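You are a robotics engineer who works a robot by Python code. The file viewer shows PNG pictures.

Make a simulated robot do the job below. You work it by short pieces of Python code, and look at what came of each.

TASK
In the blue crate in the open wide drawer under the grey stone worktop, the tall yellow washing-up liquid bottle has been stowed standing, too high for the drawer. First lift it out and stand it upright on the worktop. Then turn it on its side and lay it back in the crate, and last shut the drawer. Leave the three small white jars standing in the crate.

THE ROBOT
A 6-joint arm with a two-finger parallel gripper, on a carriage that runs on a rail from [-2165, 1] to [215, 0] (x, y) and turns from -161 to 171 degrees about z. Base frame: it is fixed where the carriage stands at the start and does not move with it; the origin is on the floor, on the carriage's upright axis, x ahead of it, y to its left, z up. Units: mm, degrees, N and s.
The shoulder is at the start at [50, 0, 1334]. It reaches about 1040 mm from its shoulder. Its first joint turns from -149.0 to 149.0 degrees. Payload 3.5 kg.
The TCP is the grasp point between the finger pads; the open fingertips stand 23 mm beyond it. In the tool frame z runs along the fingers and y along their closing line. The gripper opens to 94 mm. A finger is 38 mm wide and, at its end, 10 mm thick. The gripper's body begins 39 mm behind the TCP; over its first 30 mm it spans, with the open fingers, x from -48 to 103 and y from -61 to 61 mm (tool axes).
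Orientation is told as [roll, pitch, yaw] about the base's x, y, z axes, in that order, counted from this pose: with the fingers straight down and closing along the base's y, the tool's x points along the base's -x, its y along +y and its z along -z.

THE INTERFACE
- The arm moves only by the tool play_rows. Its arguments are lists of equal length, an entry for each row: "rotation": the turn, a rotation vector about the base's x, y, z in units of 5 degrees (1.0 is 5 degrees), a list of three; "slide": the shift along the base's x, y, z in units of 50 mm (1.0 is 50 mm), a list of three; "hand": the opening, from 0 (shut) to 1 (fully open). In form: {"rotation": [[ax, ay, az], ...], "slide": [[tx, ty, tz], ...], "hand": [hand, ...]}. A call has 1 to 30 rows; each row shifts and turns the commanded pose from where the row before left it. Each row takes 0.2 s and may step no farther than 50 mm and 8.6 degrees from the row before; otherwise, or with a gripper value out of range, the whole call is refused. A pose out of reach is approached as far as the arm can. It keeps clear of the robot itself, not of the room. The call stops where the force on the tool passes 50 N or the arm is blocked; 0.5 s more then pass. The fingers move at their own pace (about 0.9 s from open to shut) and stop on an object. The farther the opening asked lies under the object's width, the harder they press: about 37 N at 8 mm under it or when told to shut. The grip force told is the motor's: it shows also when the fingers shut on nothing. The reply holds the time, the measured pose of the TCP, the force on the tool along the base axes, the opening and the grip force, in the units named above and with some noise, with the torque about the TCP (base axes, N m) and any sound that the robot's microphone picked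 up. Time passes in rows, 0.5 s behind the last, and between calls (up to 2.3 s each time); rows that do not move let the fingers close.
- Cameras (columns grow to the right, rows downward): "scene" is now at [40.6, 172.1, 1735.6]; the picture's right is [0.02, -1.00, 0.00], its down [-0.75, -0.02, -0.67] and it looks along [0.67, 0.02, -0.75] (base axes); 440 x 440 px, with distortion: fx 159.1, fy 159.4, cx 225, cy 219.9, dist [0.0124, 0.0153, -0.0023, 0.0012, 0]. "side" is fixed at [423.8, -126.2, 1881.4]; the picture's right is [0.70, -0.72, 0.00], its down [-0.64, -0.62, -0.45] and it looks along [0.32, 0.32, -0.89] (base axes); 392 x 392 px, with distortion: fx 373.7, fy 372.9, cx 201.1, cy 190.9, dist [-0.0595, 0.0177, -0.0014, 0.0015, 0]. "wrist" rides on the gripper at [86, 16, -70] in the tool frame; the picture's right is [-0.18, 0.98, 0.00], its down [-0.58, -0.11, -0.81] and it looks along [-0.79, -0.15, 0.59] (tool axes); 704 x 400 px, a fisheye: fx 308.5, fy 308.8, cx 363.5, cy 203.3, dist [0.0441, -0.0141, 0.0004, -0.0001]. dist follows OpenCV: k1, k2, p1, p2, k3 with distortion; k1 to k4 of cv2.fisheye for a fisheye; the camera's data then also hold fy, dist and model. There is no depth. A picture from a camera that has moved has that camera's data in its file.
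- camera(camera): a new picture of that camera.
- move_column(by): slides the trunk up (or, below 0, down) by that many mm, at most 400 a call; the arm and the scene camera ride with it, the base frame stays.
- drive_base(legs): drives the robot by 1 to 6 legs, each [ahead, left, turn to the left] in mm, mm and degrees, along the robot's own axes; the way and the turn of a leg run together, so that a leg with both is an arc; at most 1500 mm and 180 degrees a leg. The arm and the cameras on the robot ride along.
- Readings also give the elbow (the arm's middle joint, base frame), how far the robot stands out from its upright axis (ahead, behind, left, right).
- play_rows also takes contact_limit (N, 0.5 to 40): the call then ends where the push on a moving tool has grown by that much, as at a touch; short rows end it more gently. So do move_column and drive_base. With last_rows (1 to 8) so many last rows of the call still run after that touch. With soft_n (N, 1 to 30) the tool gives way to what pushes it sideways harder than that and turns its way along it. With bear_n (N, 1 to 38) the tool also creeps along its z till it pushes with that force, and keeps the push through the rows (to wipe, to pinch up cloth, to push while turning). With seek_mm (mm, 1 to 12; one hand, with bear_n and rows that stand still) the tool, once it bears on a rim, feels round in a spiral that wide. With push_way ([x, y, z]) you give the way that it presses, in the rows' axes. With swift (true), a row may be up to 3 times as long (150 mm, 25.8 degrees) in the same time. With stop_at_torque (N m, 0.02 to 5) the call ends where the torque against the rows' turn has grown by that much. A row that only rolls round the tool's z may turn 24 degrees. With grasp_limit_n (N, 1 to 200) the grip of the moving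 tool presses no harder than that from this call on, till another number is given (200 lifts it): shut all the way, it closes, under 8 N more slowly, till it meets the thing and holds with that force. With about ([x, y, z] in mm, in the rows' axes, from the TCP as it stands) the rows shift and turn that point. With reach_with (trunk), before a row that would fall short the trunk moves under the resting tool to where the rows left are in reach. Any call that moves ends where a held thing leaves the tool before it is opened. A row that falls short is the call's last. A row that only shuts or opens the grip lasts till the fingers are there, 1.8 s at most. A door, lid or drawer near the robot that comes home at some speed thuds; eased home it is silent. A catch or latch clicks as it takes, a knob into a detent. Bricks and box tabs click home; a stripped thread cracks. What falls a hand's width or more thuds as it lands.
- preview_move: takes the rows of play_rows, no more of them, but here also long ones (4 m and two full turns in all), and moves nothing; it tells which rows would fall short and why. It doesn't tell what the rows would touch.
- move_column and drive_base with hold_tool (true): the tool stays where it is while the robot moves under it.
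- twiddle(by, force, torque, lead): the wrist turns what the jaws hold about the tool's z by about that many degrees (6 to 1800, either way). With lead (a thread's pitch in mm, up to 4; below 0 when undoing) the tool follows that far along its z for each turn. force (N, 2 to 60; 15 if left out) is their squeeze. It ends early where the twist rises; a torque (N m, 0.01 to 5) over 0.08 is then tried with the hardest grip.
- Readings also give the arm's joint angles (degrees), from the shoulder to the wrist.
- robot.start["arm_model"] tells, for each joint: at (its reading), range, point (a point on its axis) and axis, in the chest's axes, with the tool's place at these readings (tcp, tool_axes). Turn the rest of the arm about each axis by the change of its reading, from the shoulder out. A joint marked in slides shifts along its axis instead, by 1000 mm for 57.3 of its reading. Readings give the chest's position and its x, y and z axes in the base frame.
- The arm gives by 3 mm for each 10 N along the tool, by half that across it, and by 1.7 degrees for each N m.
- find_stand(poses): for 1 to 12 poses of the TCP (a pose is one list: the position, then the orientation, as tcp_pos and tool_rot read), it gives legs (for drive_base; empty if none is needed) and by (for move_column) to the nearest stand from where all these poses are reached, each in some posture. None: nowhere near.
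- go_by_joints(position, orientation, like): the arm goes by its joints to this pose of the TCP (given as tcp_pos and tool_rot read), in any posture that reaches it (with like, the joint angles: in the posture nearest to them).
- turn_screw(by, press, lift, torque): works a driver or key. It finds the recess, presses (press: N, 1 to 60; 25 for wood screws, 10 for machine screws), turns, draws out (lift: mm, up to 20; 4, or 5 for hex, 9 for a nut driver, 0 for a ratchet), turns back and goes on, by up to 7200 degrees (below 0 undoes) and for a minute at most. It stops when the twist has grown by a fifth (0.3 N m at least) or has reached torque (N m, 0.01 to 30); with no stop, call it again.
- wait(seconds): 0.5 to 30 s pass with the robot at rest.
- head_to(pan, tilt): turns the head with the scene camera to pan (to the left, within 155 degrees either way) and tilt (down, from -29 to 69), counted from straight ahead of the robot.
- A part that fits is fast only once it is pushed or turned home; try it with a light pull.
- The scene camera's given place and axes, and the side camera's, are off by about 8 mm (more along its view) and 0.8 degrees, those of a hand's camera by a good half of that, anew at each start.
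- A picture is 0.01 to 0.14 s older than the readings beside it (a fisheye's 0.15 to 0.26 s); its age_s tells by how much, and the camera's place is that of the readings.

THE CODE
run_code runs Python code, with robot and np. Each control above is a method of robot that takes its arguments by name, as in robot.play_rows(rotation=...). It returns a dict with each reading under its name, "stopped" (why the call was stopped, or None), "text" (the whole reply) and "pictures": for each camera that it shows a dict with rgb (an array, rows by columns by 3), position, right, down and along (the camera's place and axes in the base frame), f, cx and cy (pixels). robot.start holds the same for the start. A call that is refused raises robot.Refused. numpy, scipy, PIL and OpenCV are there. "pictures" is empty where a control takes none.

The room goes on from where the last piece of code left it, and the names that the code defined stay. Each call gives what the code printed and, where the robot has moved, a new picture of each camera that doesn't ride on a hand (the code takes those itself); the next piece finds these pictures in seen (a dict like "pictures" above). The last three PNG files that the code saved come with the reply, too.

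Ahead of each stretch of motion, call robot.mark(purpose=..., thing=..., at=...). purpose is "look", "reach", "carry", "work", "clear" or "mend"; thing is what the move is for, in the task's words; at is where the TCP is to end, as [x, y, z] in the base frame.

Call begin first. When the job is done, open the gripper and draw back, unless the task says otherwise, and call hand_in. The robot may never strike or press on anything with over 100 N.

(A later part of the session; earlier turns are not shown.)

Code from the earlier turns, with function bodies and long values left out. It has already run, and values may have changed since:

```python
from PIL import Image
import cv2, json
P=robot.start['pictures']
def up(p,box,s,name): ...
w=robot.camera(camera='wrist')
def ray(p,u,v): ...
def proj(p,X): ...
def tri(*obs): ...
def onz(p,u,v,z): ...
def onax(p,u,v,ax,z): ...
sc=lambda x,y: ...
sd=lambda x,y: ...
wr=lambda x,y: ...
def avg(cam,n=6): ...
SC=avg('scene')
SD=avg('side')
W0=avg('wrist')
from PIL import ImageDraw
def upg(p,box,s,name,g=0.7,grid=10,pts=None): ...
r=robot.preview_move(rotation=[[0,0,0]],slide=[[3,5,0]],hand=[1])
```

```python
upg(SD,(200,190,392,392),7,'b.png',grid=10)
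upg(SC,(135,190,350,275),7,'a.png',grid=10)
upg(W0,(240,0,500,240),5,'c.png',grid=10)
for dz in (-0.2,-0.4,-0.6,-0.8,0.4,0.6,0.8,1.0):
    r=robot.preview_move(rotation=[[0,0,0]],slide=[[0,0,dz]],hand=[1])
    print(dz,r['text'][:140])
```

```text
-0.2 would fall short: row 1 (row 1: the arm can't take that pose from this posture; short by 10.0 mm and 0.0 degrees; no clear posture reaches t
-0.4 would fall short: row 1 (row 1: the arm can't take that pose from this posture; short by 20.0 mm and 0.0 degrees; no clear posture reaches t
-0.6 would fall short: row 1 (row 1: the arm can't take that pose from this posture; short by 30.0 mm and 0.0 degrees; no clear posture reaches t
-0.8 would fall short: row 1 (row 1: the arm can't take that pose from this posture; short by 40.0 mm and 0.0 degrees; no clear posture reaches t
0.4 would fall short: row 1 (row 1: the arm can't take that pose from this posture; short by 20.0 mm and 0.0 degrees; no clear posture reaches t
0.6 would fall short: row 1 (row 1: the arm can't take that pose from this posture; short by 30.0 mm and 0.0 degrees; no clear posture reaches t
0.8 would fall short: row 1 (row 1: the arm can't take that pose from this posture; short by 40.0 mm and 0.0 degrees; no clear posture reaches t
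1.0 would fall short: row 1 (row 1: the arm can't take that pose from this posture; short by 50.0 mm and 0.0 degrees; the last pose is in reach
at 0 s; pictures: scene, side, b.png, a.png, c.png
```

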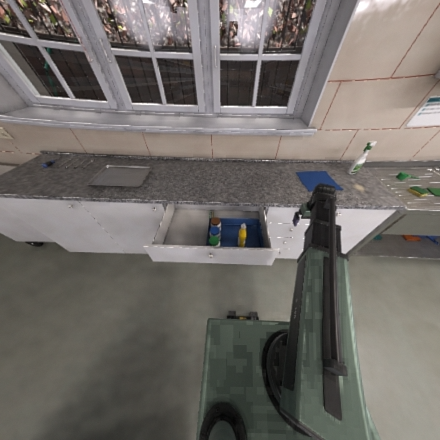

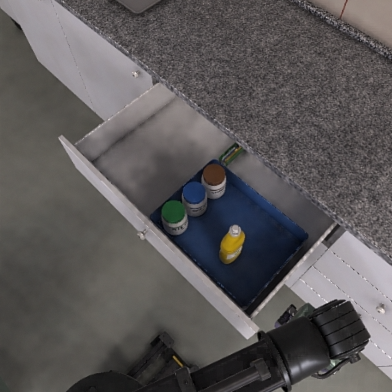

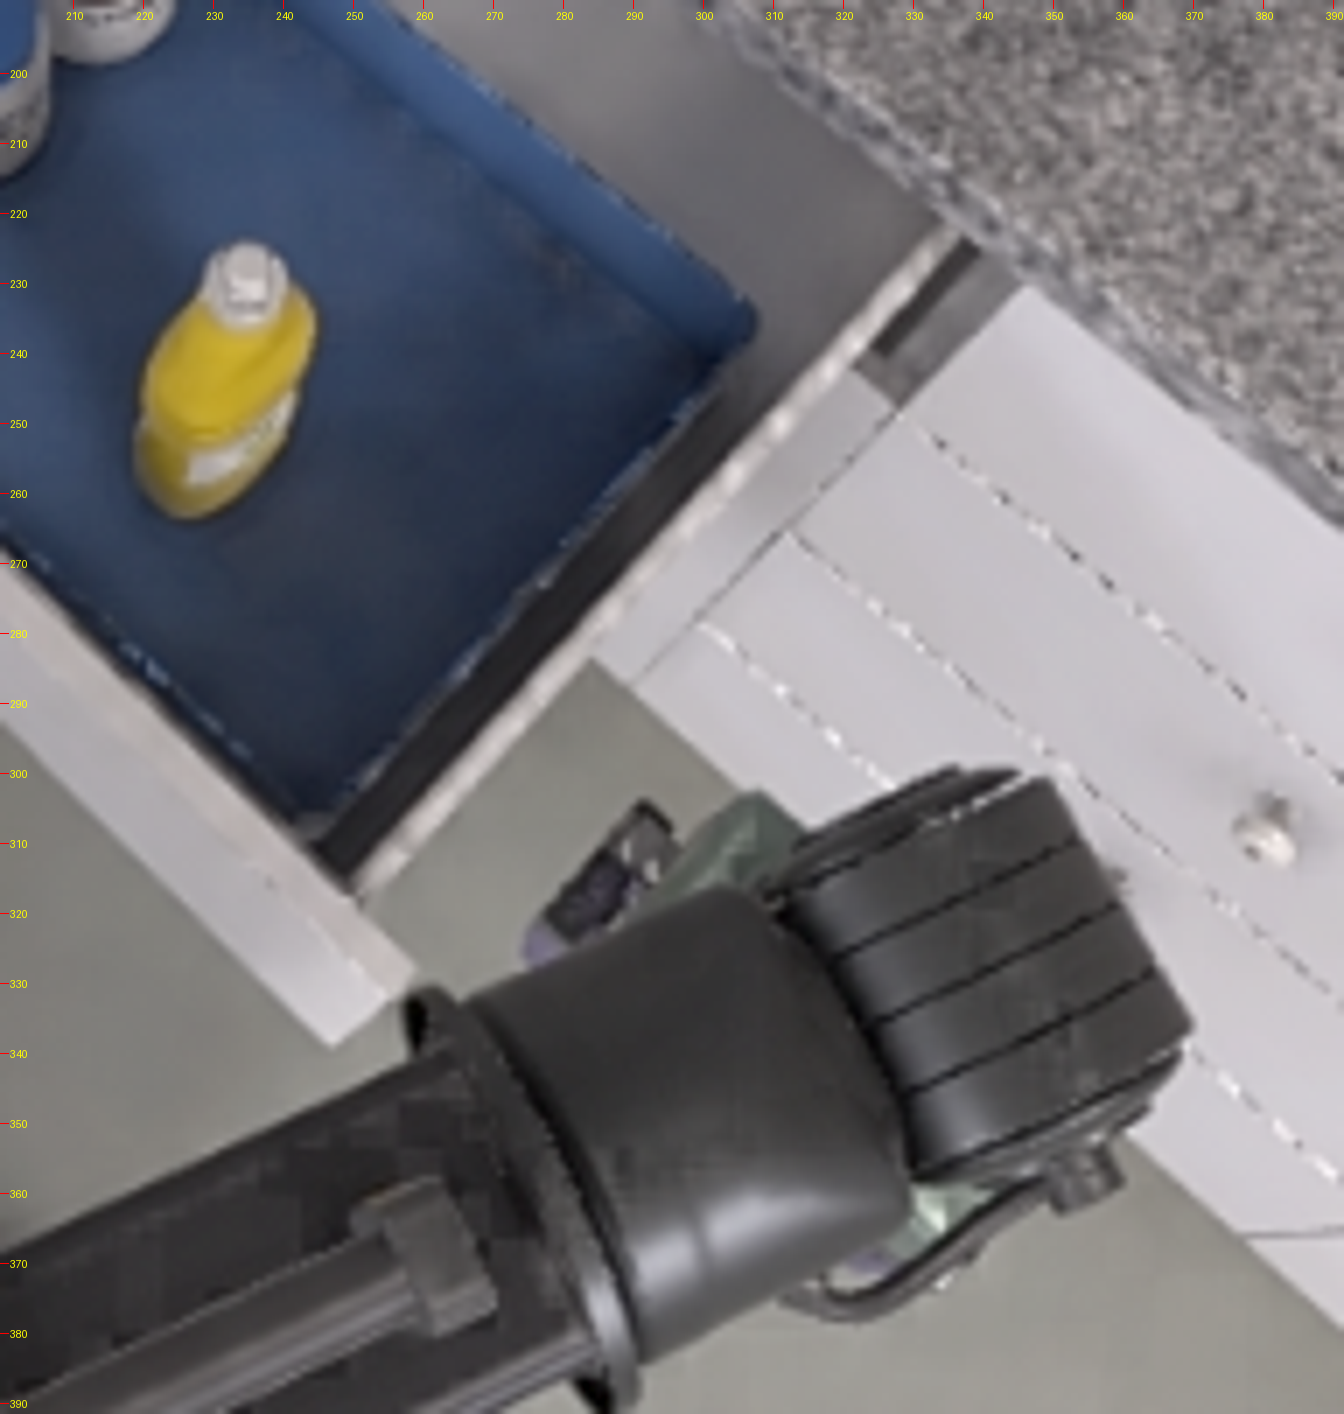

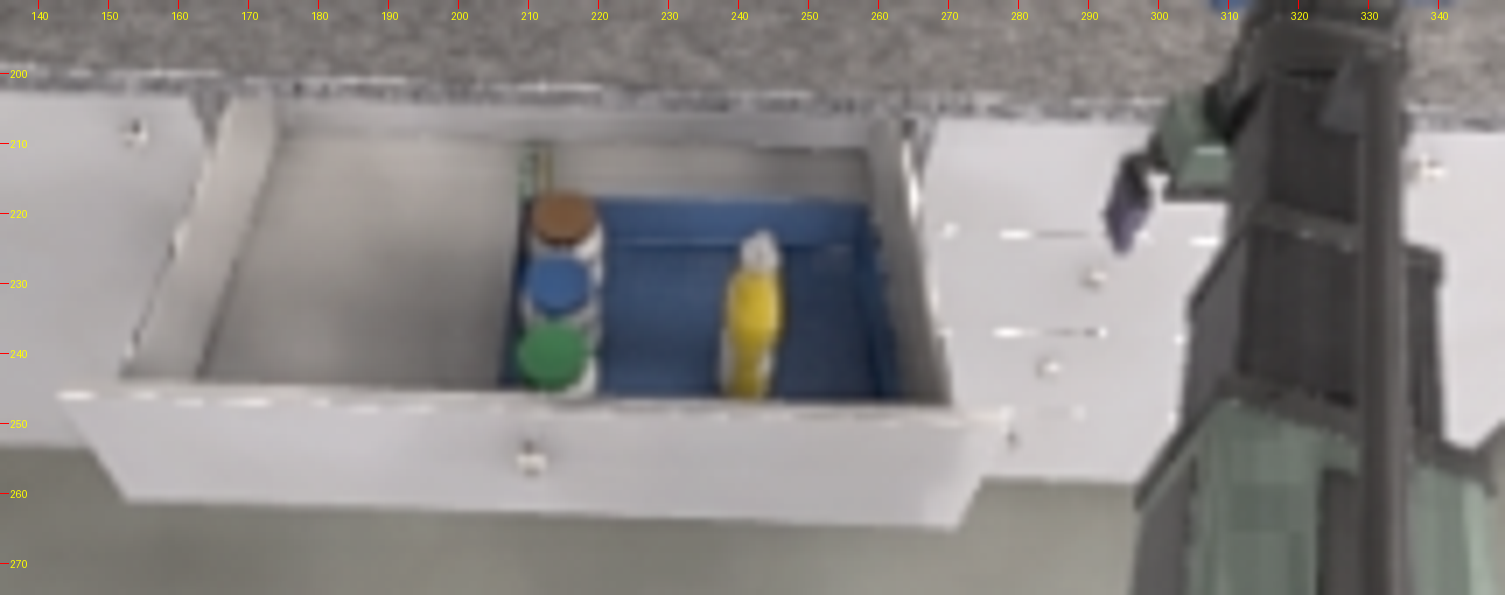

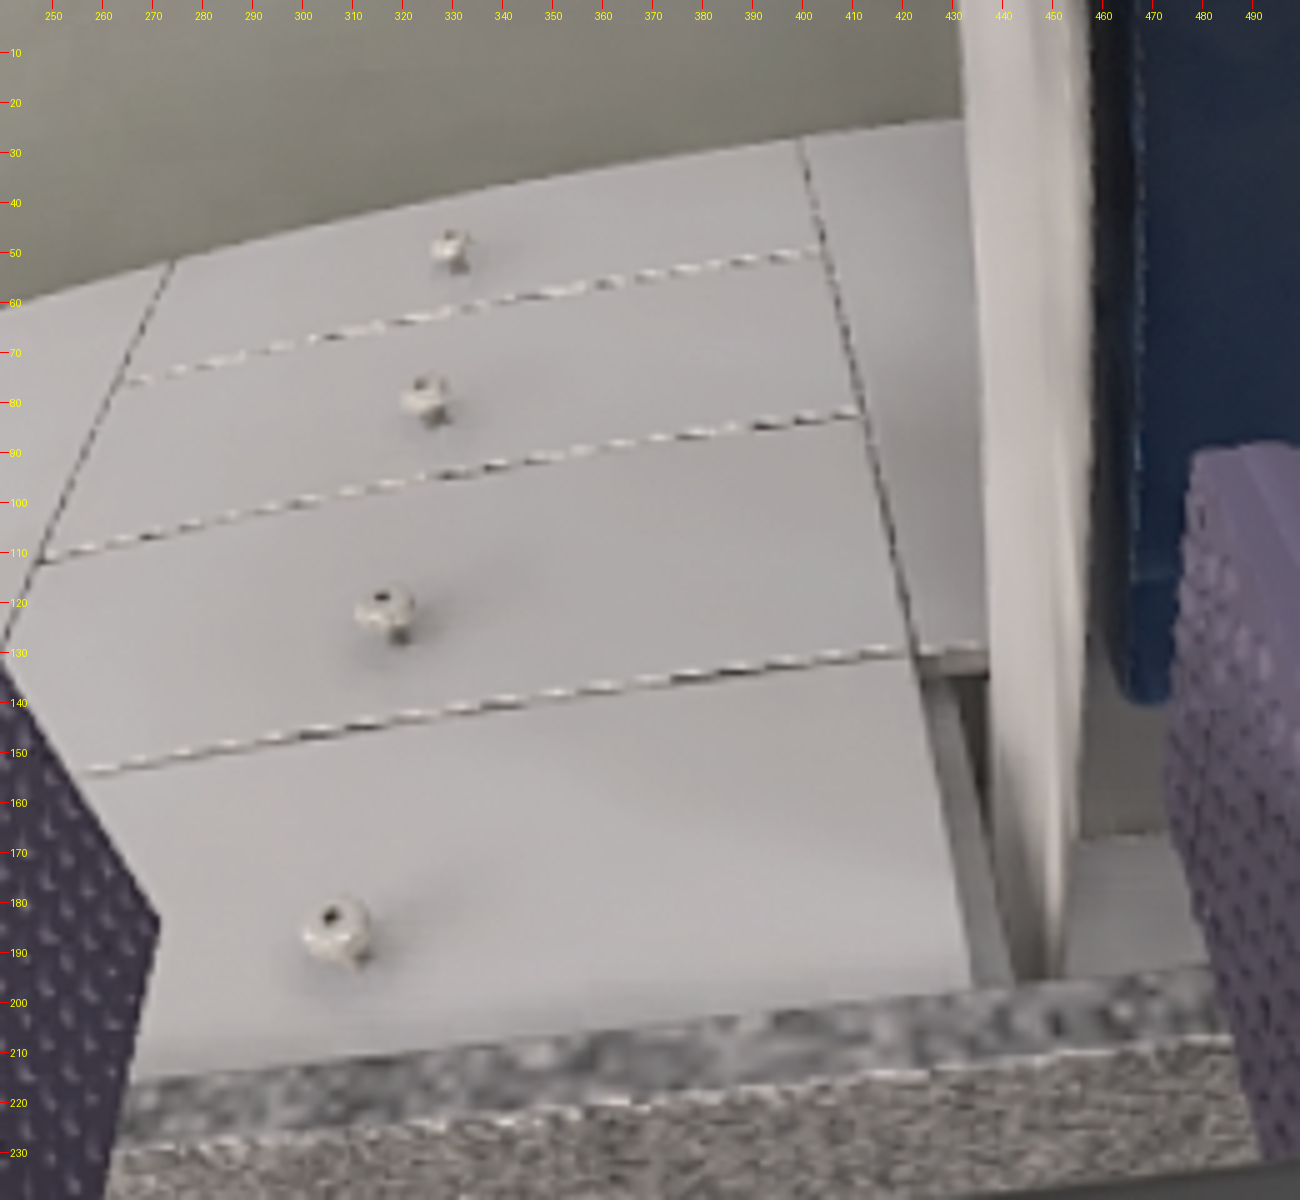

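```python
from scipy.optimize import least_squares
from scipy.spatial.transform import Rotation as Rot
def px(box,s): return lambda x,y:(box[0]+(x+.5)/s-.5,box[1]+(y+.5)/s-.5)
s4=px((0,0),4); s7=px((200,190),7); c7=px((135,190),7); w5=px((240,0),5); w4=px((380,0),4)
CAM={'sc':SC,'sd':SD,'w0':W0}
# points: name -> (coordinate symbols, observations)
PT={
'green':(('gx','gy','jz'),{'sc':c7(553,353),'sd':s4(693,846),'w0':w4(1135,155)}),
'blue':(('bx','by','jz'),{'sc':c7(556,283),'sd':s4(776,768),'w0':w4(1072,322)}),
'brown':(('rx','ry','jz'),{'sc':c7(563,215),'sd':s4(857,696),'w0':w4(1006,470)}),
'cap':(('cx','cy','cz'),{'sc':c7(763,240),'sd':(234.7,227.0),'w0':w4(900,416)}),
'k1':(('kx','ky','k1z'),{'sc':c7(1430,170),'sd':s7(1265,840),'w0':w5(336,927)}),
'k2':(('kx','ky','k2z'),{'sc':c7(1093,279),'w0':w5(385,607)}),
'k3':(('kx','ky','k3z'),{'sc':c7(1048,369),'w0':w5(424,397)}),
'k4':(('kx','ky','k4z'),{'sc':c7(1009,440),'w0':w5(449,248)}),
'kc':(('kx','kcy','kcz'),{'sc':c7(134,133),'sd':s4(541,297)}),
'kd':(('kdx','kdy','kdz'),{'sc':c7(531,462),'sd':s4(567,942)}),
'TL':(('fx','fyl','fzt'),{'sc':c7(58,398),'sd':s4(233,550)}),
'BL':(('fx','fyl','fzb'),{'sc':c7(126,500),'sd':s4(303,668)}),
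'TR':(('fx','fyr','fzt'),{'sc':c7(1012,422),'sd':s7(393,993)}),
'BR':(('fx','fyr','fzb'),{'sc':c7(958,528),'sd':s7(332,1047)}),
'TRi':(('fxi','fyr','fzt'),{'sd':s7(416,970)}),
'TLi':(('fxi','fyl','fzt'),{'sd':s4(248,540)}),
'j1':(('ux','uy','u1z'),{'sd':s7(901,412),'w0':w5(914,650)}),
'j2':(('ux','uy','u2z'),{'sd':s7(785,530),'w0':w5(861,411)}),
'j3':(('ux','uy','u3z'),{'sd':s7(697,618),'w0':w5(823,250)}),
'j4':(('ux','uy','u4z'),{'sd':s7(635,680),'w0':w5(799,137)}),
'crFR':(('crxf','cryr','crz'),{'sc':c7(872,200),'sd':s7(763,320),'w0':w5(1128,708)}),
'crFL':(('crxf','cryl','crz'),{'sd':s4(859,632)}),
'crNL':(('crxn','cryl','crz'),{'sd':s4(596,866)}),
'crFRb':(('crxfb','cryrb','crzb'),{'sc':c7(853,247),'w0':w5(1138,578),'sd':s7(700,352)}),
'dBL':(('dxb','dyl','dzf'),{'sc':c7(278,136),'w0':w4(1176,594)}),
'dBR':(('dxb','dyr','dzf'),{'sc':c7(866,150),'w0':w5(1078,838)}),
'dfl1':(('t1','dyl','dzf'),{'sd':s4(374,645)}),
'dfl2':(('t2','dyl','dzf'),{'sd':s4(690,400)}),
'dfl3':(('t3','dyl','dzf'),{'sc':c7(203,375)}),
# worktop front top edge
'we1':(('wx','t4','wz'),{'w0':w5(300,1135)}),
'we2':(('wx','t5','wz'),{'w0':w5(1200,1040)}),
'we3':(('wx','t6','wz'),{'w0':w4(1280,707)}),
'we4':(('wx','t7','wz'),{'sd':s7(1340,492)}),
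'we5':(('wx','t8','wz'),{'sd':s4(620,292)}),
'we6':(('wx','t9','wz'),{'sd':s4(240,0)}),
'we7':(('wx','t10','wz'),{'sc':c7(100,72)}),
'we8':(('wx','t11','wz'),{'sc':c7(1000,103)}),
}
def corr(p,c,frame='base'):
    q=dict(p)
    B=np.stack([p['right'],p['down'],p['along']],1)
    R=Rot.from_rotvec(np.radians(B@c[3:6])).as_matrix()
    q['position']=p['position']+B@c[:3]
    for k in ('right','down','along'): q[k]=R@p[k]
    return q
def solve(PT,CAM,group,init=None,extra=None):
    syms=sorted({s for v in PT.values() for s in v[0]})
    x0={}
    for n,(sy,ob) in PT.items():
        if len(ob)>1:
            X=tri(*[(CAM[c],*uv) for c,uv in ob.items()])[0]
            for s,v in zip(sy,X): x0.setdefault(s,v)
    for n,(sy,ob) in PT.items():
        if len(ob)==1:
            c,uv=list(ob.items())[0]
            X=onz(CAM[c],*uv,x0.get(sy[2],880))
            for s,v in zip(sy,X): x0.setdefault(s,v)
    if init: x0.update({k:v for k,v in init.items() if k in x0})
    G=sorted(set(group.values()))
    def unpack(x):
        S=dict(zip(syms,x)); cs={g:x[len(syms)+6*i:len(syms)+6*i+6] for i,g in enumerate(G)}
        return S,cs,x[-1]
    def res(x,verb=False):
        S,cs,yaw=unpack(x); r=[]
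        Rz=Rot.from_euler('z',yaw,degrees=True).as_matrix(); O=np.array([780,100,0.])
        C={c:corr(CAM[c],cs[group[c]]) for c in CAM}
        for n,(sy,ob) in PT.items():
            X=Rz@(np.array([S[s] for s in sy])-O)+O
            for c,uv in ob.items():
                e=proj(C[c],X)[0]-uv; r+=list(e/(0.5 if group[c]!='w' else 0.8))
                if verb and np.abs(e).max()>1: print(n,c,e.round(1))
        for g in G:
            k=0.55 if g=='w' else 1
            r+=list(cs[g][:3]/(np.array([5,5,8])*k))+list(cs[g][3:]/(0.5*k))
        r.append(yaw/3)
        if extra: r+=extra(S,C)
        return np.array(r)
    x=np.array([x0[s] for s in syms]+[0]*(6*len(G)+1),float)
    o=least_squares(res,x,loss='soft_l1',x_scale='jac')
    res(o.x,True)
    S,cs,yaw=unpack(o.x)
    sig=np.sqrt(np.diag(np.linalg.pinv(o.jac.T@o.jac)))
    print({s:(round(S[s],1),round(e,1)) for s,e in zip(syms,sig) if s[0]!='t'}); print({g:c.round(2) for g,c in cs.items()},yaw,o.cost)
    return S,cs,yaw
np.set_printoptions(legacy='1.25',suppress=True)
group={'sc':'sc','sd':'sd','w0':'w'}
S,cs,yaw=solve(PT,CAM,group)
```

```text
green w0 [-0.5 -1.4]
k1 sc [-38.1   0.6]
k1 sd [21.  -4.6]
k2 sc [2.1 0.2]
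k3 sc [ 2.1 -0.4]
k4 sc [ 2.3 -0.2]
kc sc [ 0.7 -1.2]
kc sd [-6.3  0.3]
TR sd [-0.5  1.1]
j4 w0 [-0.4  1.4]
crFRb sc [-1.  -0.2]
crFRb w0 [-1.5  0.9]
crFRb sd [-1.2  0.1]
dBR sc [-2.9  0.2]
dBR w0 [-0.3  1. ]
we3 w0 [0.1 1.2]
{'bx': (763.6, 5.7), 'by': (260.3, 5.8), 'crxf': (913.0, 8.1), 'crxfb': (911.4, 10.3), 'crxn': (615.2, 5.2), 'cryl': (311.4, 6.8), 'cryr': (-83.2, 4.0), 'cryrb': (-66.0, 4.8), 'crz': (806.7, 9.4), 'crzb': (734.2, 14.0), 'cx': (728.2, 5.4), 'cy': (66.8, 4.6), 'cz': (949.8, 6.3), 'dxb': (1074.2, 10.8), 'dyl': (644.9, 10.5), 'dyr': (-83.5, 4.5), 'dzf': (730.5, 10.6), 'fx': (575.7, 4.9), 'fxi': (590.1, 4.8), 'fyl': (689.8, 10.4), 'fyr': (-149.3, 3.9), 'fzb': (702.2, 10.8), 'fzt': (893.0, 8.5), 'gx': (674.6, 5.4), 'gy': (259.9, 5.9), 'jz': (837.7, 7.1), 'k1z': (880.4, 18.7), 'k2z': (699.4, 27.6), 'k3z': (518.9, 36.0), 'k4z': (338.2, 43.8), 'kcy': (710.8, 19.8), 'kcz': (916.6, 27.3), 'kdx': (554.4, 4.9), 'kdy': (269.5, 6.3), 'kdz': (835.4, 11.2), 'kx': (897.1, 21.2), 'ky': (-381.0, 10.0), 'rx': (853.4, 6.6), 'ry': (259.4, 5.9), 'u1z': (682.6, 14.1), 'u2z': (470.6, 18.2), 'u3z': (260.9, 22.2), 'u4z': (69.0, 25.9), 'ux': (980.2, 10.8), 'uy': (-153.9, 4.1), 'wx': (955.3, 7.7), 'wz': (930.1, 6.9)}
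{'sc': array([-2.28, -4.54,  4.87,  0.48,  0.36, -0.59]), 'sd': array([-4.67, -0.13,  0.68, -0.7 , -0.57, -0.41]), 'w': array([-1.77, -0.29,  0.13, -0.06,  0.07,  0.2 ])} 0.22162136283408593 179.95476184429154
at 0 s; pictures: none, as the robot has not moved
```

```python
PT['k1']=(('kx','ky','k1z'),{'w0':w5(336,927)})
PT['k2']=(('kx','ky','k2z'),{'sc':c7(1093,279),'w0':w5(385,607),'sd':s7(1265,840)})
PT['kr']=(('kx','kry','kcz'),{'sc':c7(1430,170)})
S,cs,yaw=solve(PT,CAM,group,init={'k1z':780,'kry':-650})
```

```text
green w0 [-0.3 -1.4]
crFRb w0 [-1.5  0.6]
crFRb sd [-1.1  0.1]
dBR sc [-2.8  0.1]
we3 w0 [0.1 2.4]
{'bx': (763.2, 5.8), 'by': (259.4, 5.6), 'crxf': (910.1, 7.5), 'crxfb': (908.1, 9.7), 'crxn': (614.3, 5.1), 'cryl': (308.4, 6.3), 'cryr': (-83.6, 4.0), 'cryrb': (-66.8, 4.7), 'crz': (812.6, 8.5), 'crzb': (741.2, 12.9), 'cx': (727.8, 5.3), 'cy': (65.7, 4.5), 'cz': (951.4, 6.0), 'dxb': (1069.4, 10.4), 'dyl': (641.3, 9.7), 'dyr': (-82.7, 4.6), 'dzf': (735.6, 10.0), 'fx': (576.0, 4.9), 'fxi': (590.4, 4.8), 'fyl': (690.4, 10.0), 'fyr': (-149.5, 4.0), 'fzb': (700.8, 10.5), 'fzt': (891.6, 8.4), 'gx': (674.2, 5.4), 'gy': (258.8, 5.7), 'jz': (838.7, 6.8), 'k1z': (836.6, 8.5), 'k2z': (631.9, 12.3), 'k3z': (431.1, 15.2), 'k4z': (230.8, 19.2), 'kcy': (760.2, 12.1), 'kcz': (840.9, 10.3), 'kdx': (554.7, 5.0), 'kdy': (269.3, 6.1), 'kdz': (834.3, 10.9), 'kry': (-705.7, 10.0), 'kx': (953.6, 8.7), 'ky': (-402.9, 5.7), 'rx': (852.9, 6.5), 'ry': (258.8, 5.6), 'u1z': (696.1, 11.8), 'u2z': (488.8, 15.4), 'u3z': (283.6, 19.0), 'u4z': (94.2, 22.7), 'ux': (972.9, 9.4), 'uy': (-153.6, 4.3), 'wx': (952.2, 7.5), 'wz': (935.3, 6.6)}
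{'sc': array([-3.57, -7.33,  3.3 ,  0.35,  0.44, -0.52]), 'sd': array([-5.92,  1.54,  1.65, -0.62, -0.46, -0.14]), 'w': array([-1.81, -0.06,  0.63, -0.23,  0.16,  0.12])} -0.01891846286848473 29.847683279799774
at 0 s; pictures: none, as the robot has not moved
```

```python
def C(name): return corr(CAM[name],cs[group[name]])
upg(W0,(510,0,630,120),10,'c.png',grid=10,g=0.6)
upg(SD,(210,215,255,270),22,'b.png',grid=5,g=0.6)
# arm thickness from side picture
A0=np.array([50,0,1334.]);u=np.array([0.9277,-0.3734,0]);n=np.array([0.3734,0.9277,0])
def armdist(uv):
    o,d=ray(C('sd'),*uv); m=np.cross(u,d); m/=np.linalg.norm(m)
    dist=(o-A0)@m
    t=np.linalg.lstsq(np.stack([u,-d],1),o-A0,rcond=None)[0]
    return round(dist,1),round(t[0]-580,1)
for nme,uv in dict(flL=s7(420,988),flR=s7(625,1412),hsL=s7(600,935),hsR=s7(760,1305),inL=s7(200,1165),inR=s7(480,1395),inL2=s7(400,1068),col=s4(715,1465),mid=s4(600,1528),wh=s7(1050,778),wh2=s7(1192,1025)).items(): print(nme,armdist(uv))
```

```text
flL (42.4, -99.8)
flR (-40.5, -100.0)
hsL (36.9, -62.3)
hsR (-34.9, -67.8)
inL (30.2, -153.4)
inR (-27.2, -122.9)
inL2 (30.6, -110.1)
col (45.3, -219.6)
mid (42.3, -261.7)
wh (26.5, 37.3)
wh2 (-26.1, 35.8)
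at 0 s; pictures: c.png, b.png
```

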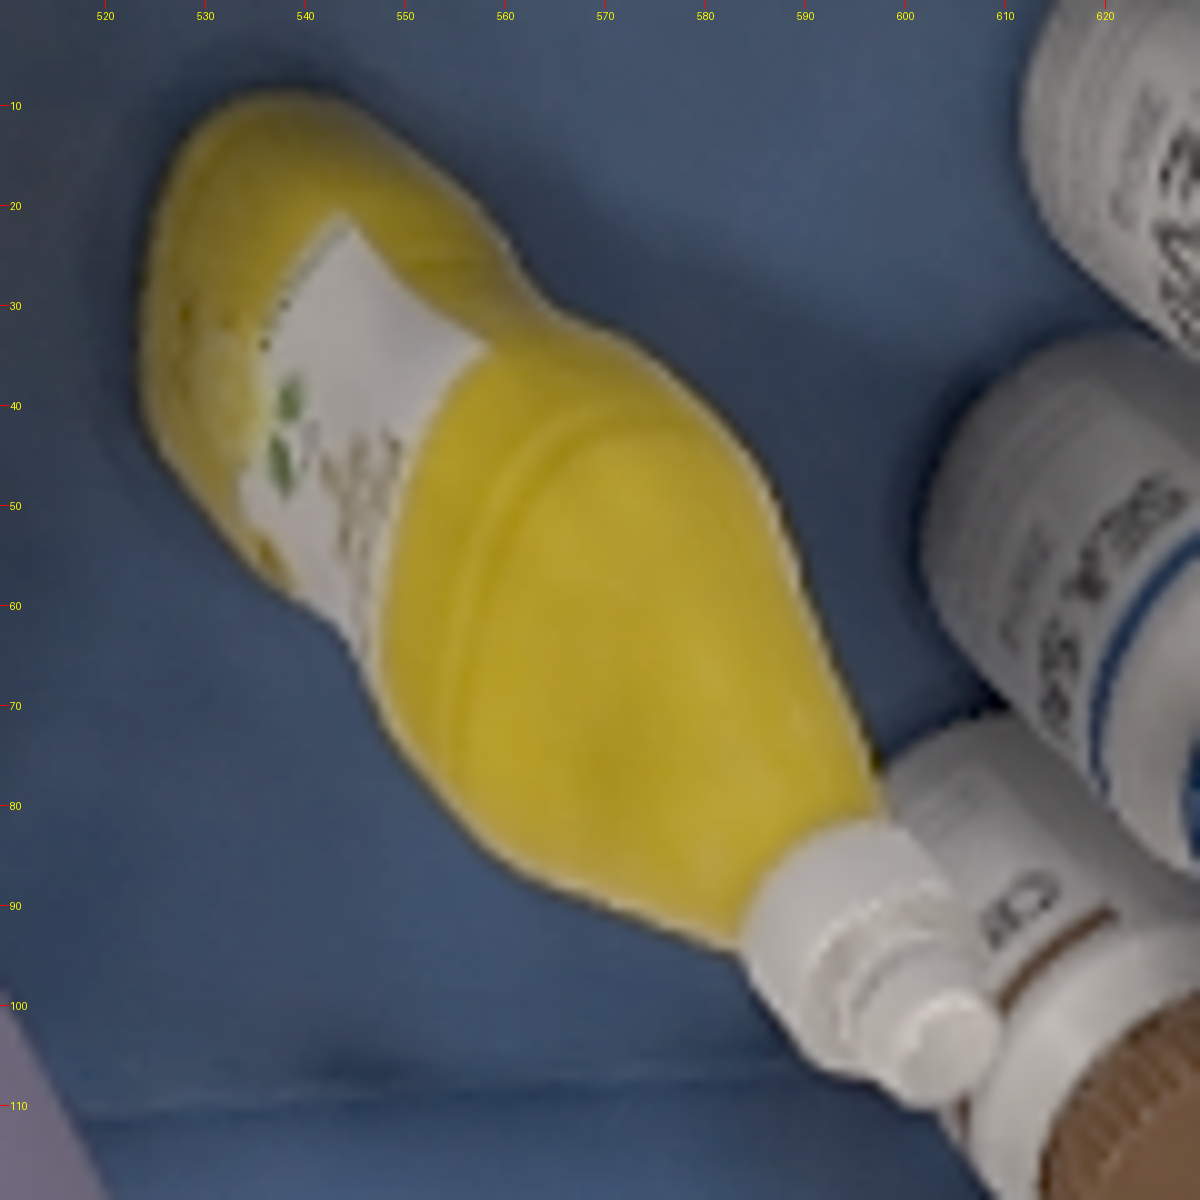

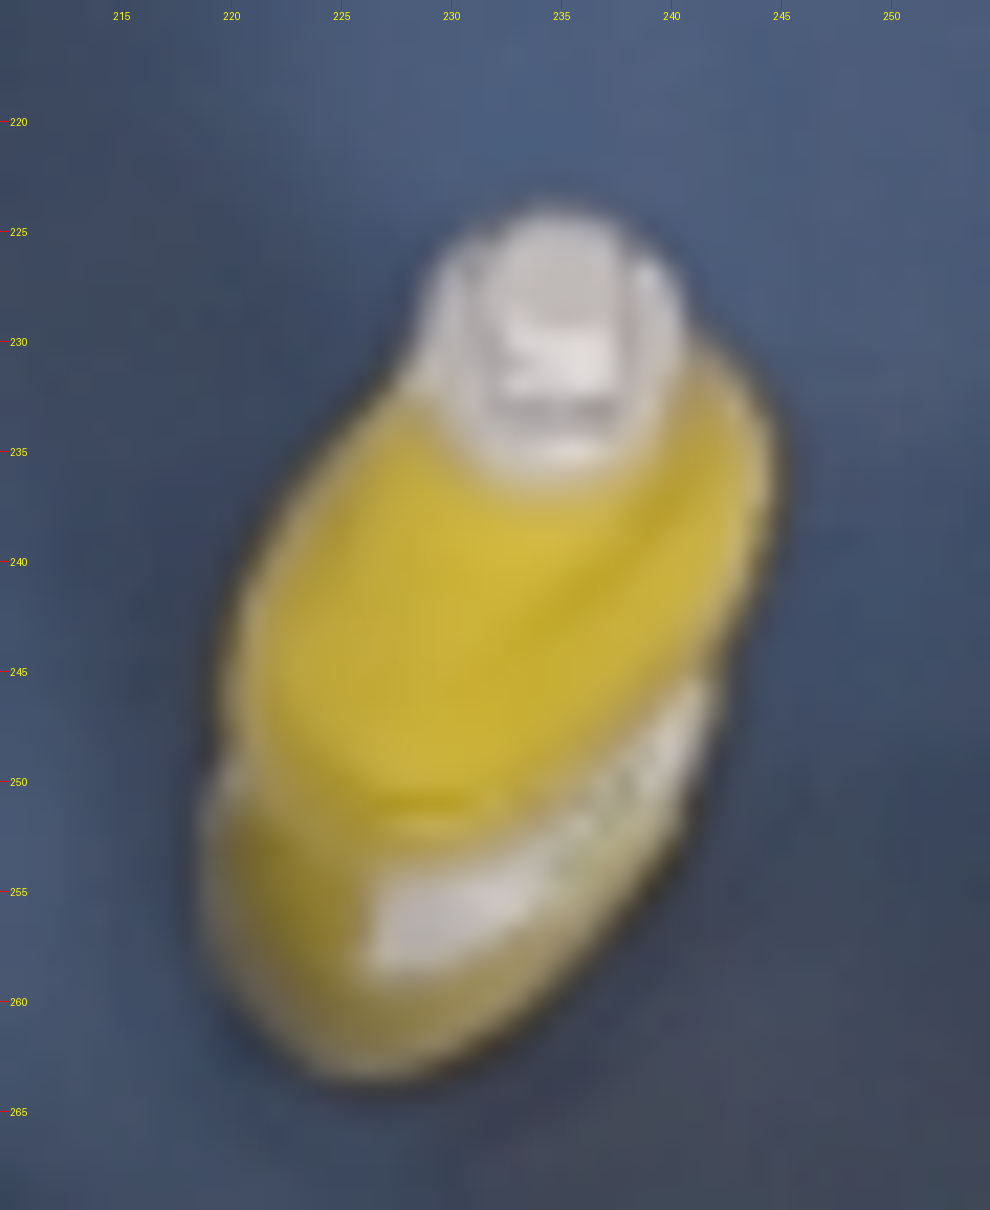

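```python
w10=px((510,0),10); s22=px((210,215),22)
SIL={'w0':[w10(*p) for p in [(290,90),(230,105),(180,160),(152,240),(140,330),(140,410),(165,460),(215,522),(280,592),(335,628),(365,690),(400,760),(450,820),(510,875),(590,905),(680,935),(735,953),(880,780),(850,700),(815,610),(775,500),(735,430),(680,375),(620,335),(560,310),(525,275),(490,215),(440,160),(380,115),(340,95)]],
'sd':[s22(*p) for p in [(390,385),(330,440),(270,520),(232,610),(220,700),(222,760),(200,820),(198,920),(235,1005),(300,1062),(370,1082),(450,1062),(540,1010),(620,925),(680,835),(712,740),(730,650),(765,550),(778,460),(760,390),(715,335)]]}
from scipy.interpolate import PchipInterpolator
HK=np.array([0,8,25,50,70,88,105,120,135,150,165,180.])
def sil_res(p,uvs,cx,cy,z0,yw,a,b,top=180,n=2.0):
    h=np.linspace(0,top,181); aa=PchipInterpolator(HK*top/180,a)(h); bb=PchipInterpolator(HK*top/180,b)(h)
    c,s=np.cos(np.radians(yw)),np.sin(np.radians(yw)); out=[]
    for uv in uvs:
        o,d=ray(p,*uv); X=o+np.outer((z0+h-o[2])/d[2],d)
        x=c*(X[:,0]-cx)+s*(X[:,1]-cy); y=-s*(X[:,0]-cx)+c*(X[:,1]-cy)
        q=np.sqrt((x/aa)**2+(y/bb)**2); gnorm=np.sqrt((x/aa**2)**2+(y/bb**2)**2)/q
        out.append(np.min((q-1)/gnorm))
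    return np.array(out)
a0=np.array([36,40,40,38,34,33,37,40,36,28,20,14.]); b0=np.array([19,23,23,23,22,22,23,23,21,18,15,13.])
def fitb(SIL,x0,prior):
    def res(x):
        a=x[5:17];b=x[17:29]
        r=[sil_res(C(c),uv,*x[:4],a,b,x[4])/(0.7 if c!='sd' else 1.2) for c,uv in SIL.items()]
        r+=[(a-a0)/8,(b-b0)/5,np.diff(a-a0,2)/3,np.diff(b-b0,2)/1.5,np.array([(x[0]-prior[0])/2,(x[1]-prior[1])/2,(x[2]-prior[2])/10,(x[2]+x[4]-prior[3])/3])]
        return np.concatenate(r)
    o=least_squares(res,x0,diff_step=1e-4,x_scale=1.0); return o
# collar heights along the axis
def axis_z(p,uv,cx,cy):
    o,d=ray(p,*uv); t=np.linalg.lstsq(np.stack([d,[0,0,-1]],1),np.array([cx,cy,0])-o,rcond=None)[0]
    X=o+t[0]*d; return round(t[1],1), round(np.hypot(X[0]-cx,X[1]-cy),1)
for nme,p in dict(top=(955,1045),colbotL=(742,955),colbotR=(893,825),coltopL=(805,1060),coltopR=(960,905),nozL=(870,1075),nozR=(990,990)).items(): print(nme,axis_z(C('w0'),w10(*p),S['cx'],S['cy']))
o=fitb(SIL,np.r_[728,66,742,0,178,a0,b0],(S['cx'],S['cy'],741,920))
print(o.cost,o.x[:5].round(1));print(HK*o.x[4]/180);print((2*o.x[5:17]).round(0));print((2*o.x[17:]).round(0))
BX=o.x
```

```text
top (952.1, 0.3)
colbotL (917.0, 15.6)
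colbotR (917.3, 13.0)
coltopL (938.4, 17.5)
coltopR (935.4, 12.9)
nozL (947.1, 11.5)
nozR (949.1, 8.7)
27.589150617158765 [727.4  63.1 728.2  -0.9 189.8]
[  0.           8.43509591  26.35967472  52.71934944  73.80708921
  92.78605501 110.71063382 126.52643865 142.34224348 158.15804831
 173.97385314 189.78965797]
[78. 84. 86. 79. 71. 76. 85. 84. 73. 57. 42. 27.]
[49. 57. 57. 56. 55. 57. 58. 56. 50. 42. 36. 31.]
at 0 s; pictures: none, as the robot has not moved
```

```python
R0=np.diag([-1.,1,-1]); LW=172.0
def Rtool(rpy): return Rot.from_euler('xyz',rpy,degrees=True).as_matrix()@R0
def rpy_of(R): return Rot.from_matrix(R@R0.T).as_euler('xyz',degrees=True)
ST={}
def upd(r,show=True):
    ST['r']=r; ST['p']=np.array(r['tcp_pos'],float); ST['R']=Rtool(r['tool_rot'])
    if show: print({k:r.get(k) for k in ('stopped','clock','tcp_pos','tool_rot','contact_force','wrist_torque','finger_gap','grip_force','joint angles','robot x, y, heading','chest position')}); 
    t=r['text']
    if show and ('sound' in t or 'short' in t or 'hear' in t): print(t)
    return r
def ease(n):
    t=np.arange(n+1)/n; return 0.75*(3*t**2-2*t**3)+0.25*t
def rows_from(poses,hands):
    rot=[];sl=[]
    for (p0,Ra),(p1,Rb) in zip(poses[:-1],poses[1:]):
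        rot.append((Rot.from_matrix(Rb@Ra.T).as_rotvec(degrees=True)/5).tolist()); sl.append(((p1-p0)/50).tolist())
    assert max(np.linalg.norm(rot,axis=1))*5<=8.6 and max(np.linalg.norm(sl,axis=1))<=1,(max(np.linalg.norm(rot,axis=1))*5,max(np.linalg.norm(sl,axis=1))*50)
    if np.isscalar(hands): hands=[hands]*len(rot)
    return dict(rotation=rot,slide=sl,hand=[float(h) for h in hands])
def path(xy,R1,n,hand,p0=None,Ra=None,via=None):
    # TCP to xy with the wrist centre kept level (the trunk gives the height)
    p0=ST['p'] if p0 is None else p0; Ra=ST['R'] if Ra is None else Ra
    w0=p0-LW*Ra[:,2]; w1=np.r_[np.array(xy,float)-LW*R1[:2,2],w0[2]]
    rv=Rot.from_matrix(R1@Ra.T).as_rotvec(); poses=[]
    for s in ease(n):
        R=Rot.from_rotvec(rv*s).as_matrix()@Ra
        w=w0+(w1-w0)*s if via is None else (1-s)**2*w0+2*s*(1-s)*np.r_[via,w0[2]]+s*s*w1
        poses.append((w+LW*R[:,2],R))
    return rows_from(poses,hand)
robot.mark(purpose='reach',thing='yellow washing-up liquid bottle',at=[728,64,941])
upd(robot.drive_base(legs=[[130,0,0]]))
rows=path([728,64],Rtool([0,0,-90]),15,1.0)
pv=robot.preview_move(**rows); print(pv['text'])
W1=avg('wrist',3); SC1=avg('scene',4)
upg(W1,(0,0,704,400),2,'c.png',grid=50)
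```

```text
{'stopped': None, 'clock': 1.1, 'tcp_pos': [722.5, -216.6, 1162.1], 'tool_rot': [0.0, 0.2, -0.1], 'contact_force': [0.7, 0.7, 0.2], 'wrist_torque': [-0.02, 0.05, -0.02], 'finger_gap': 94.0, 'grip_force': 0.1, 'joint angles': [21.9, 0.0, 5.2, 5.2, 0.0, -90.1, -21.9], 'robot x, y, heading': [130.4, 2.4, 0.0], 'chest position': [135.8, 0.7, 1333.8]}
every row is in reach
at 1 s; pictures: scene, side, c.png
```

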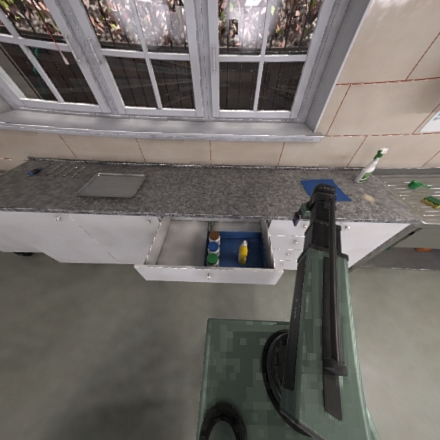

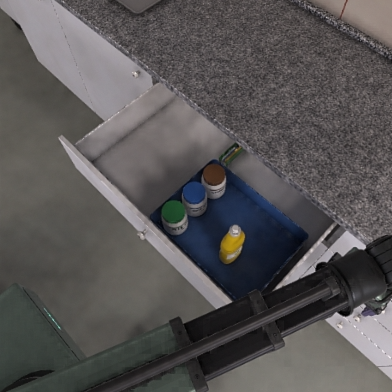

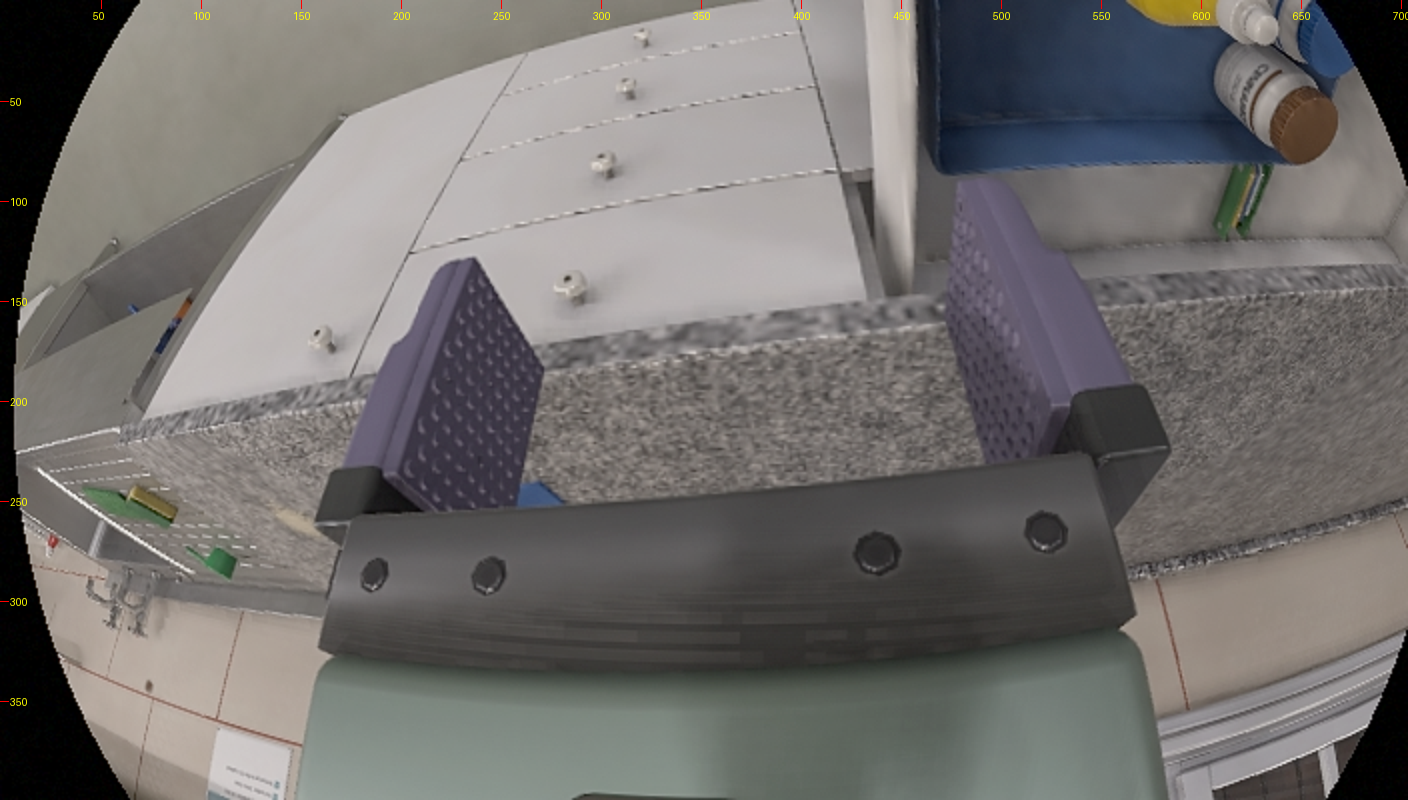

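```python
upd(robot.play_rows(**rows))
W2=avg('wrist',3); SD2=avg('side',3); SC2=avg('scene',3)
upd(robot.move_column(by=1020-ST['p'][2]))
W3=avg('wrist',4); SD3=avg('side',3); SC3=avg('scene',3)
upg(W2,(0,0,704,400),2,'a.png',grid=50)
upg(W3,(0,0,704,400),2,'c.png',grid=50,pts=proj(corr(W3,cs['w']),[[728,65,952],[728,65,917]]))
upg(SC3,(120,150,340,370),5,'b.png',grid=20)
```

```text
{'stopped': None, 'clock': 4.5, 'tcp_pos': [725.9, 64.2, 1162.2], 'tool_rot': [-0.2, -0.4, -89.9], 'contact_force': [-0.4, -0.9, -0.6], 'wrist_torque': [0.02, -0.03, 0.02], 'finger_gap': 94.0, 'grip_force': 0.1, 'joint angles': [-6.8, 0.0, 4.2, 4.2, -0.3, -90.2, 96.7], 'robot x, y, heading': [130.5, 2.4, 0.0], 'chest position': [132.4, -0.0, 1334.1]}
{'stopped': None, 'clock': 6.7, 'tcp_pos': [726.9, 62.3, 1020.5], 'tool_rot': [-0.2, -0.4, -89.7], 'contact_force': [-0.2, -0.4, -0.4], 'wrist_torque': [0.01, 0.01, 0.0], 'finger_gap': 94.0, 'grip_force': 0.0, 'joint angles': [-6.8, 0.0, 4.2, 4.2, -0.3, -90.2, 96.6], 'robot x, y, heading': [130.5, 2.4, 0.0], 'chest position': [132.8, 1.0, 1192.7]}
at 7 s; pictures: scene, side, a.png, c.png, b.png
```

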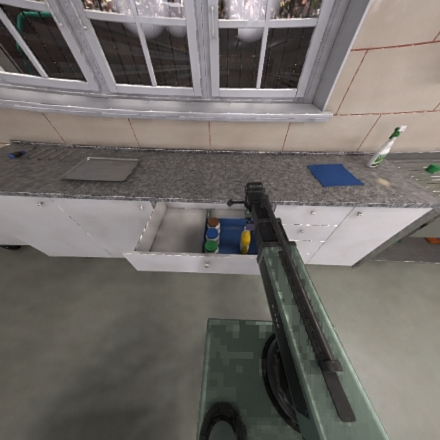

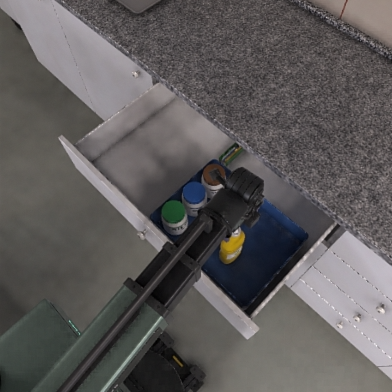

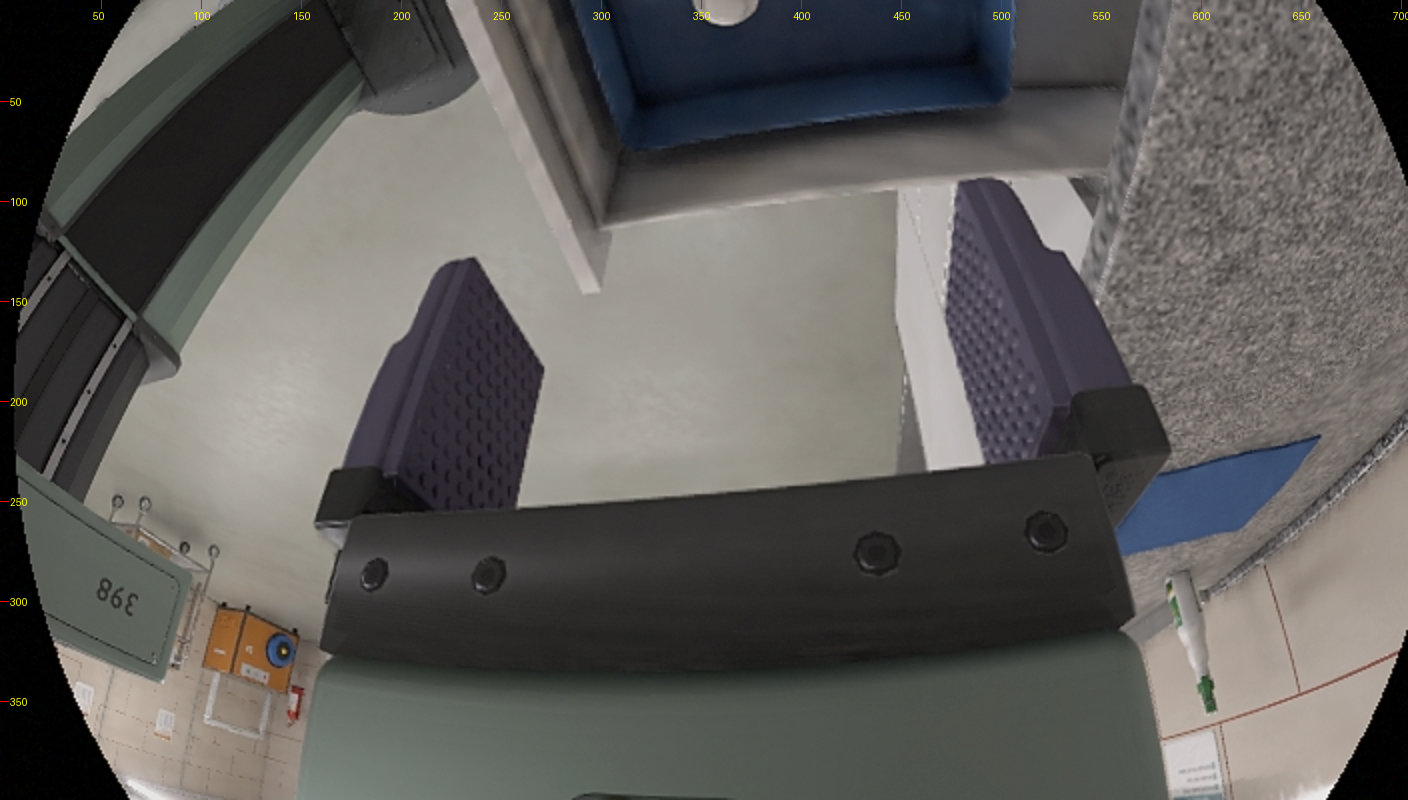

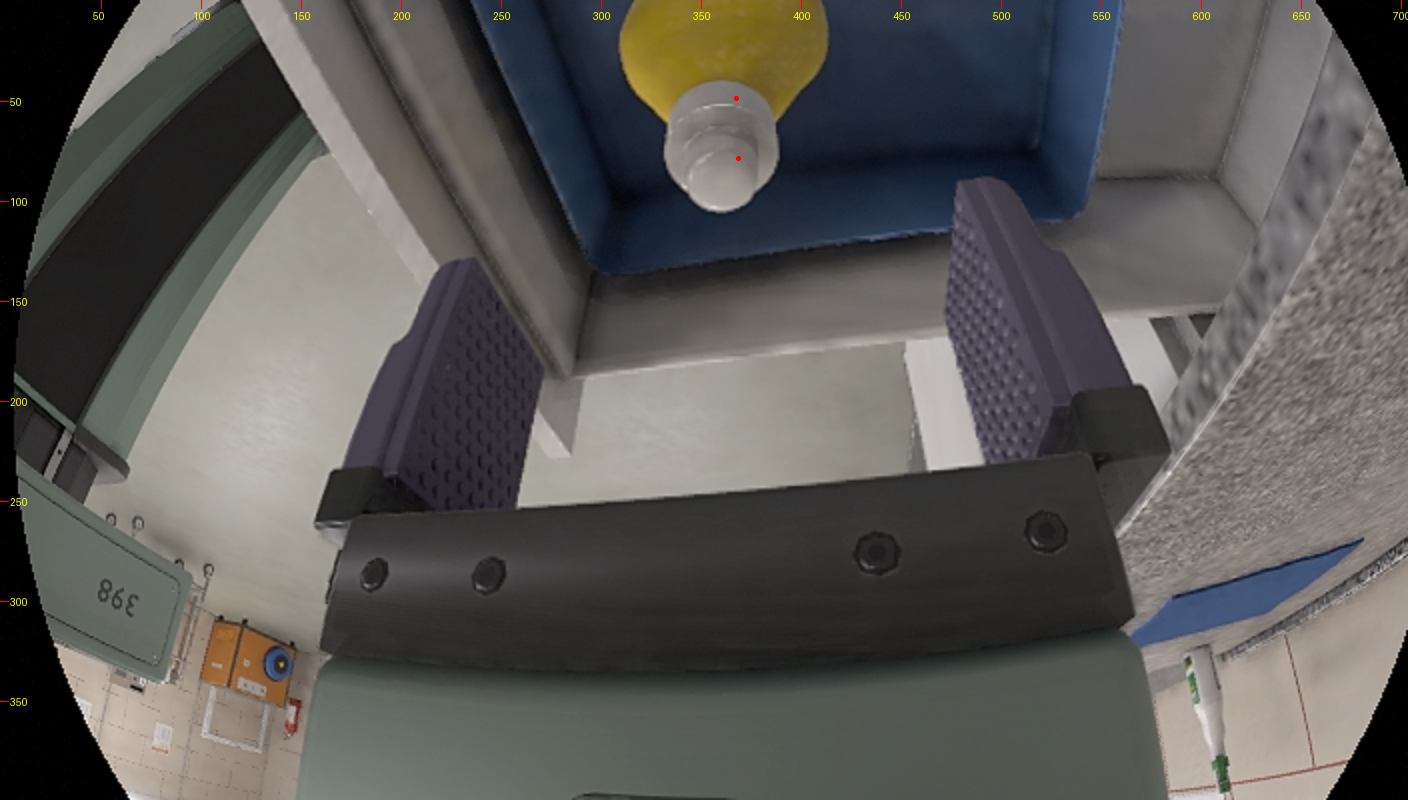

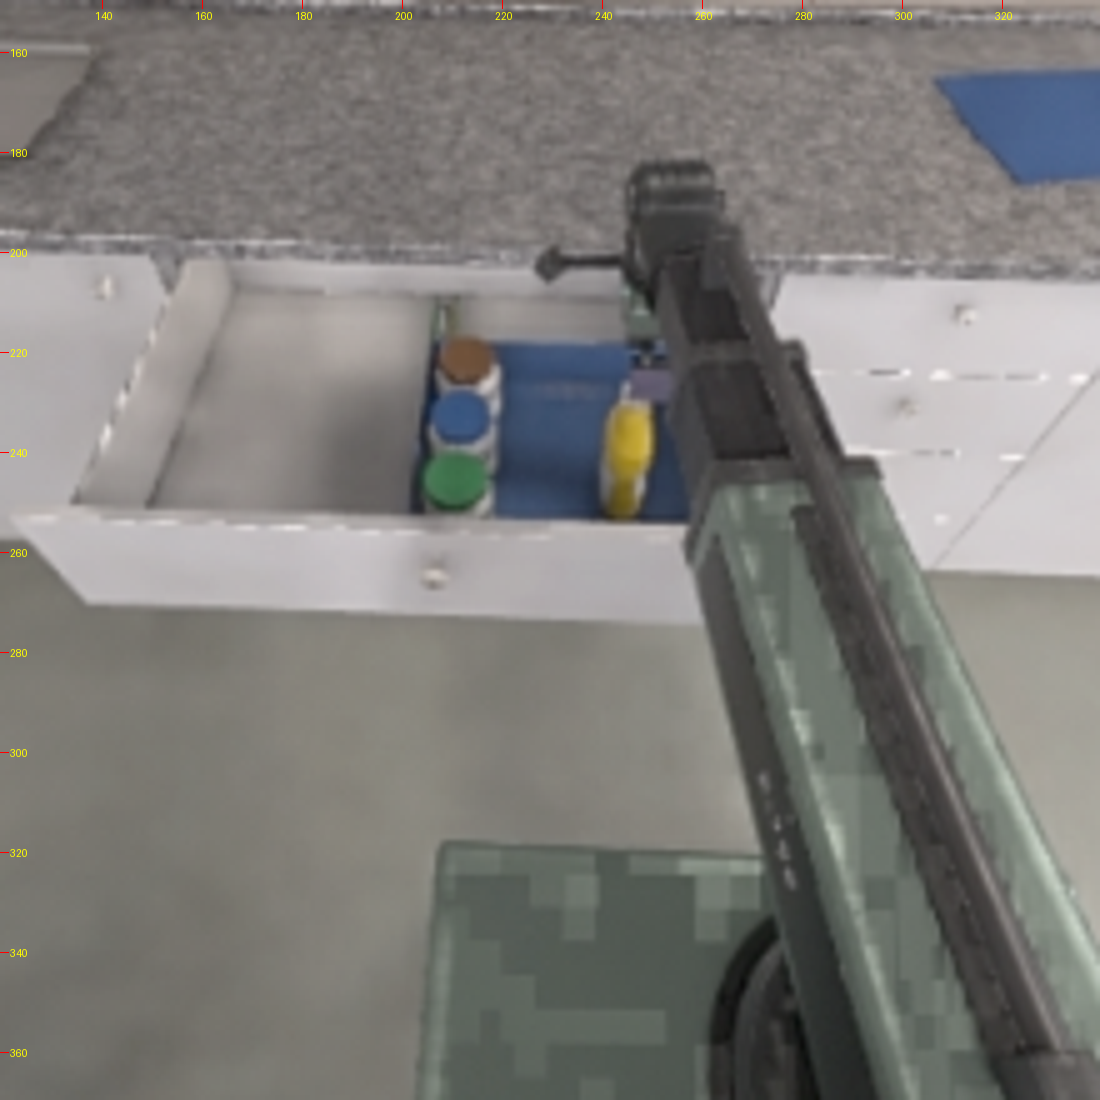

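```python
upg(W3,(240,0,640,240),4,'a.png',grid=20,g=0.55)
upg(W2,(220,0,620,180),4,'b.png',grid=20,g=0.55)
upg(W1,(380,0,704,180),5,'c.png',grid=20,g=0.55)
```

```text
at 7 s; pictures: a.png, b.png, c.png
```

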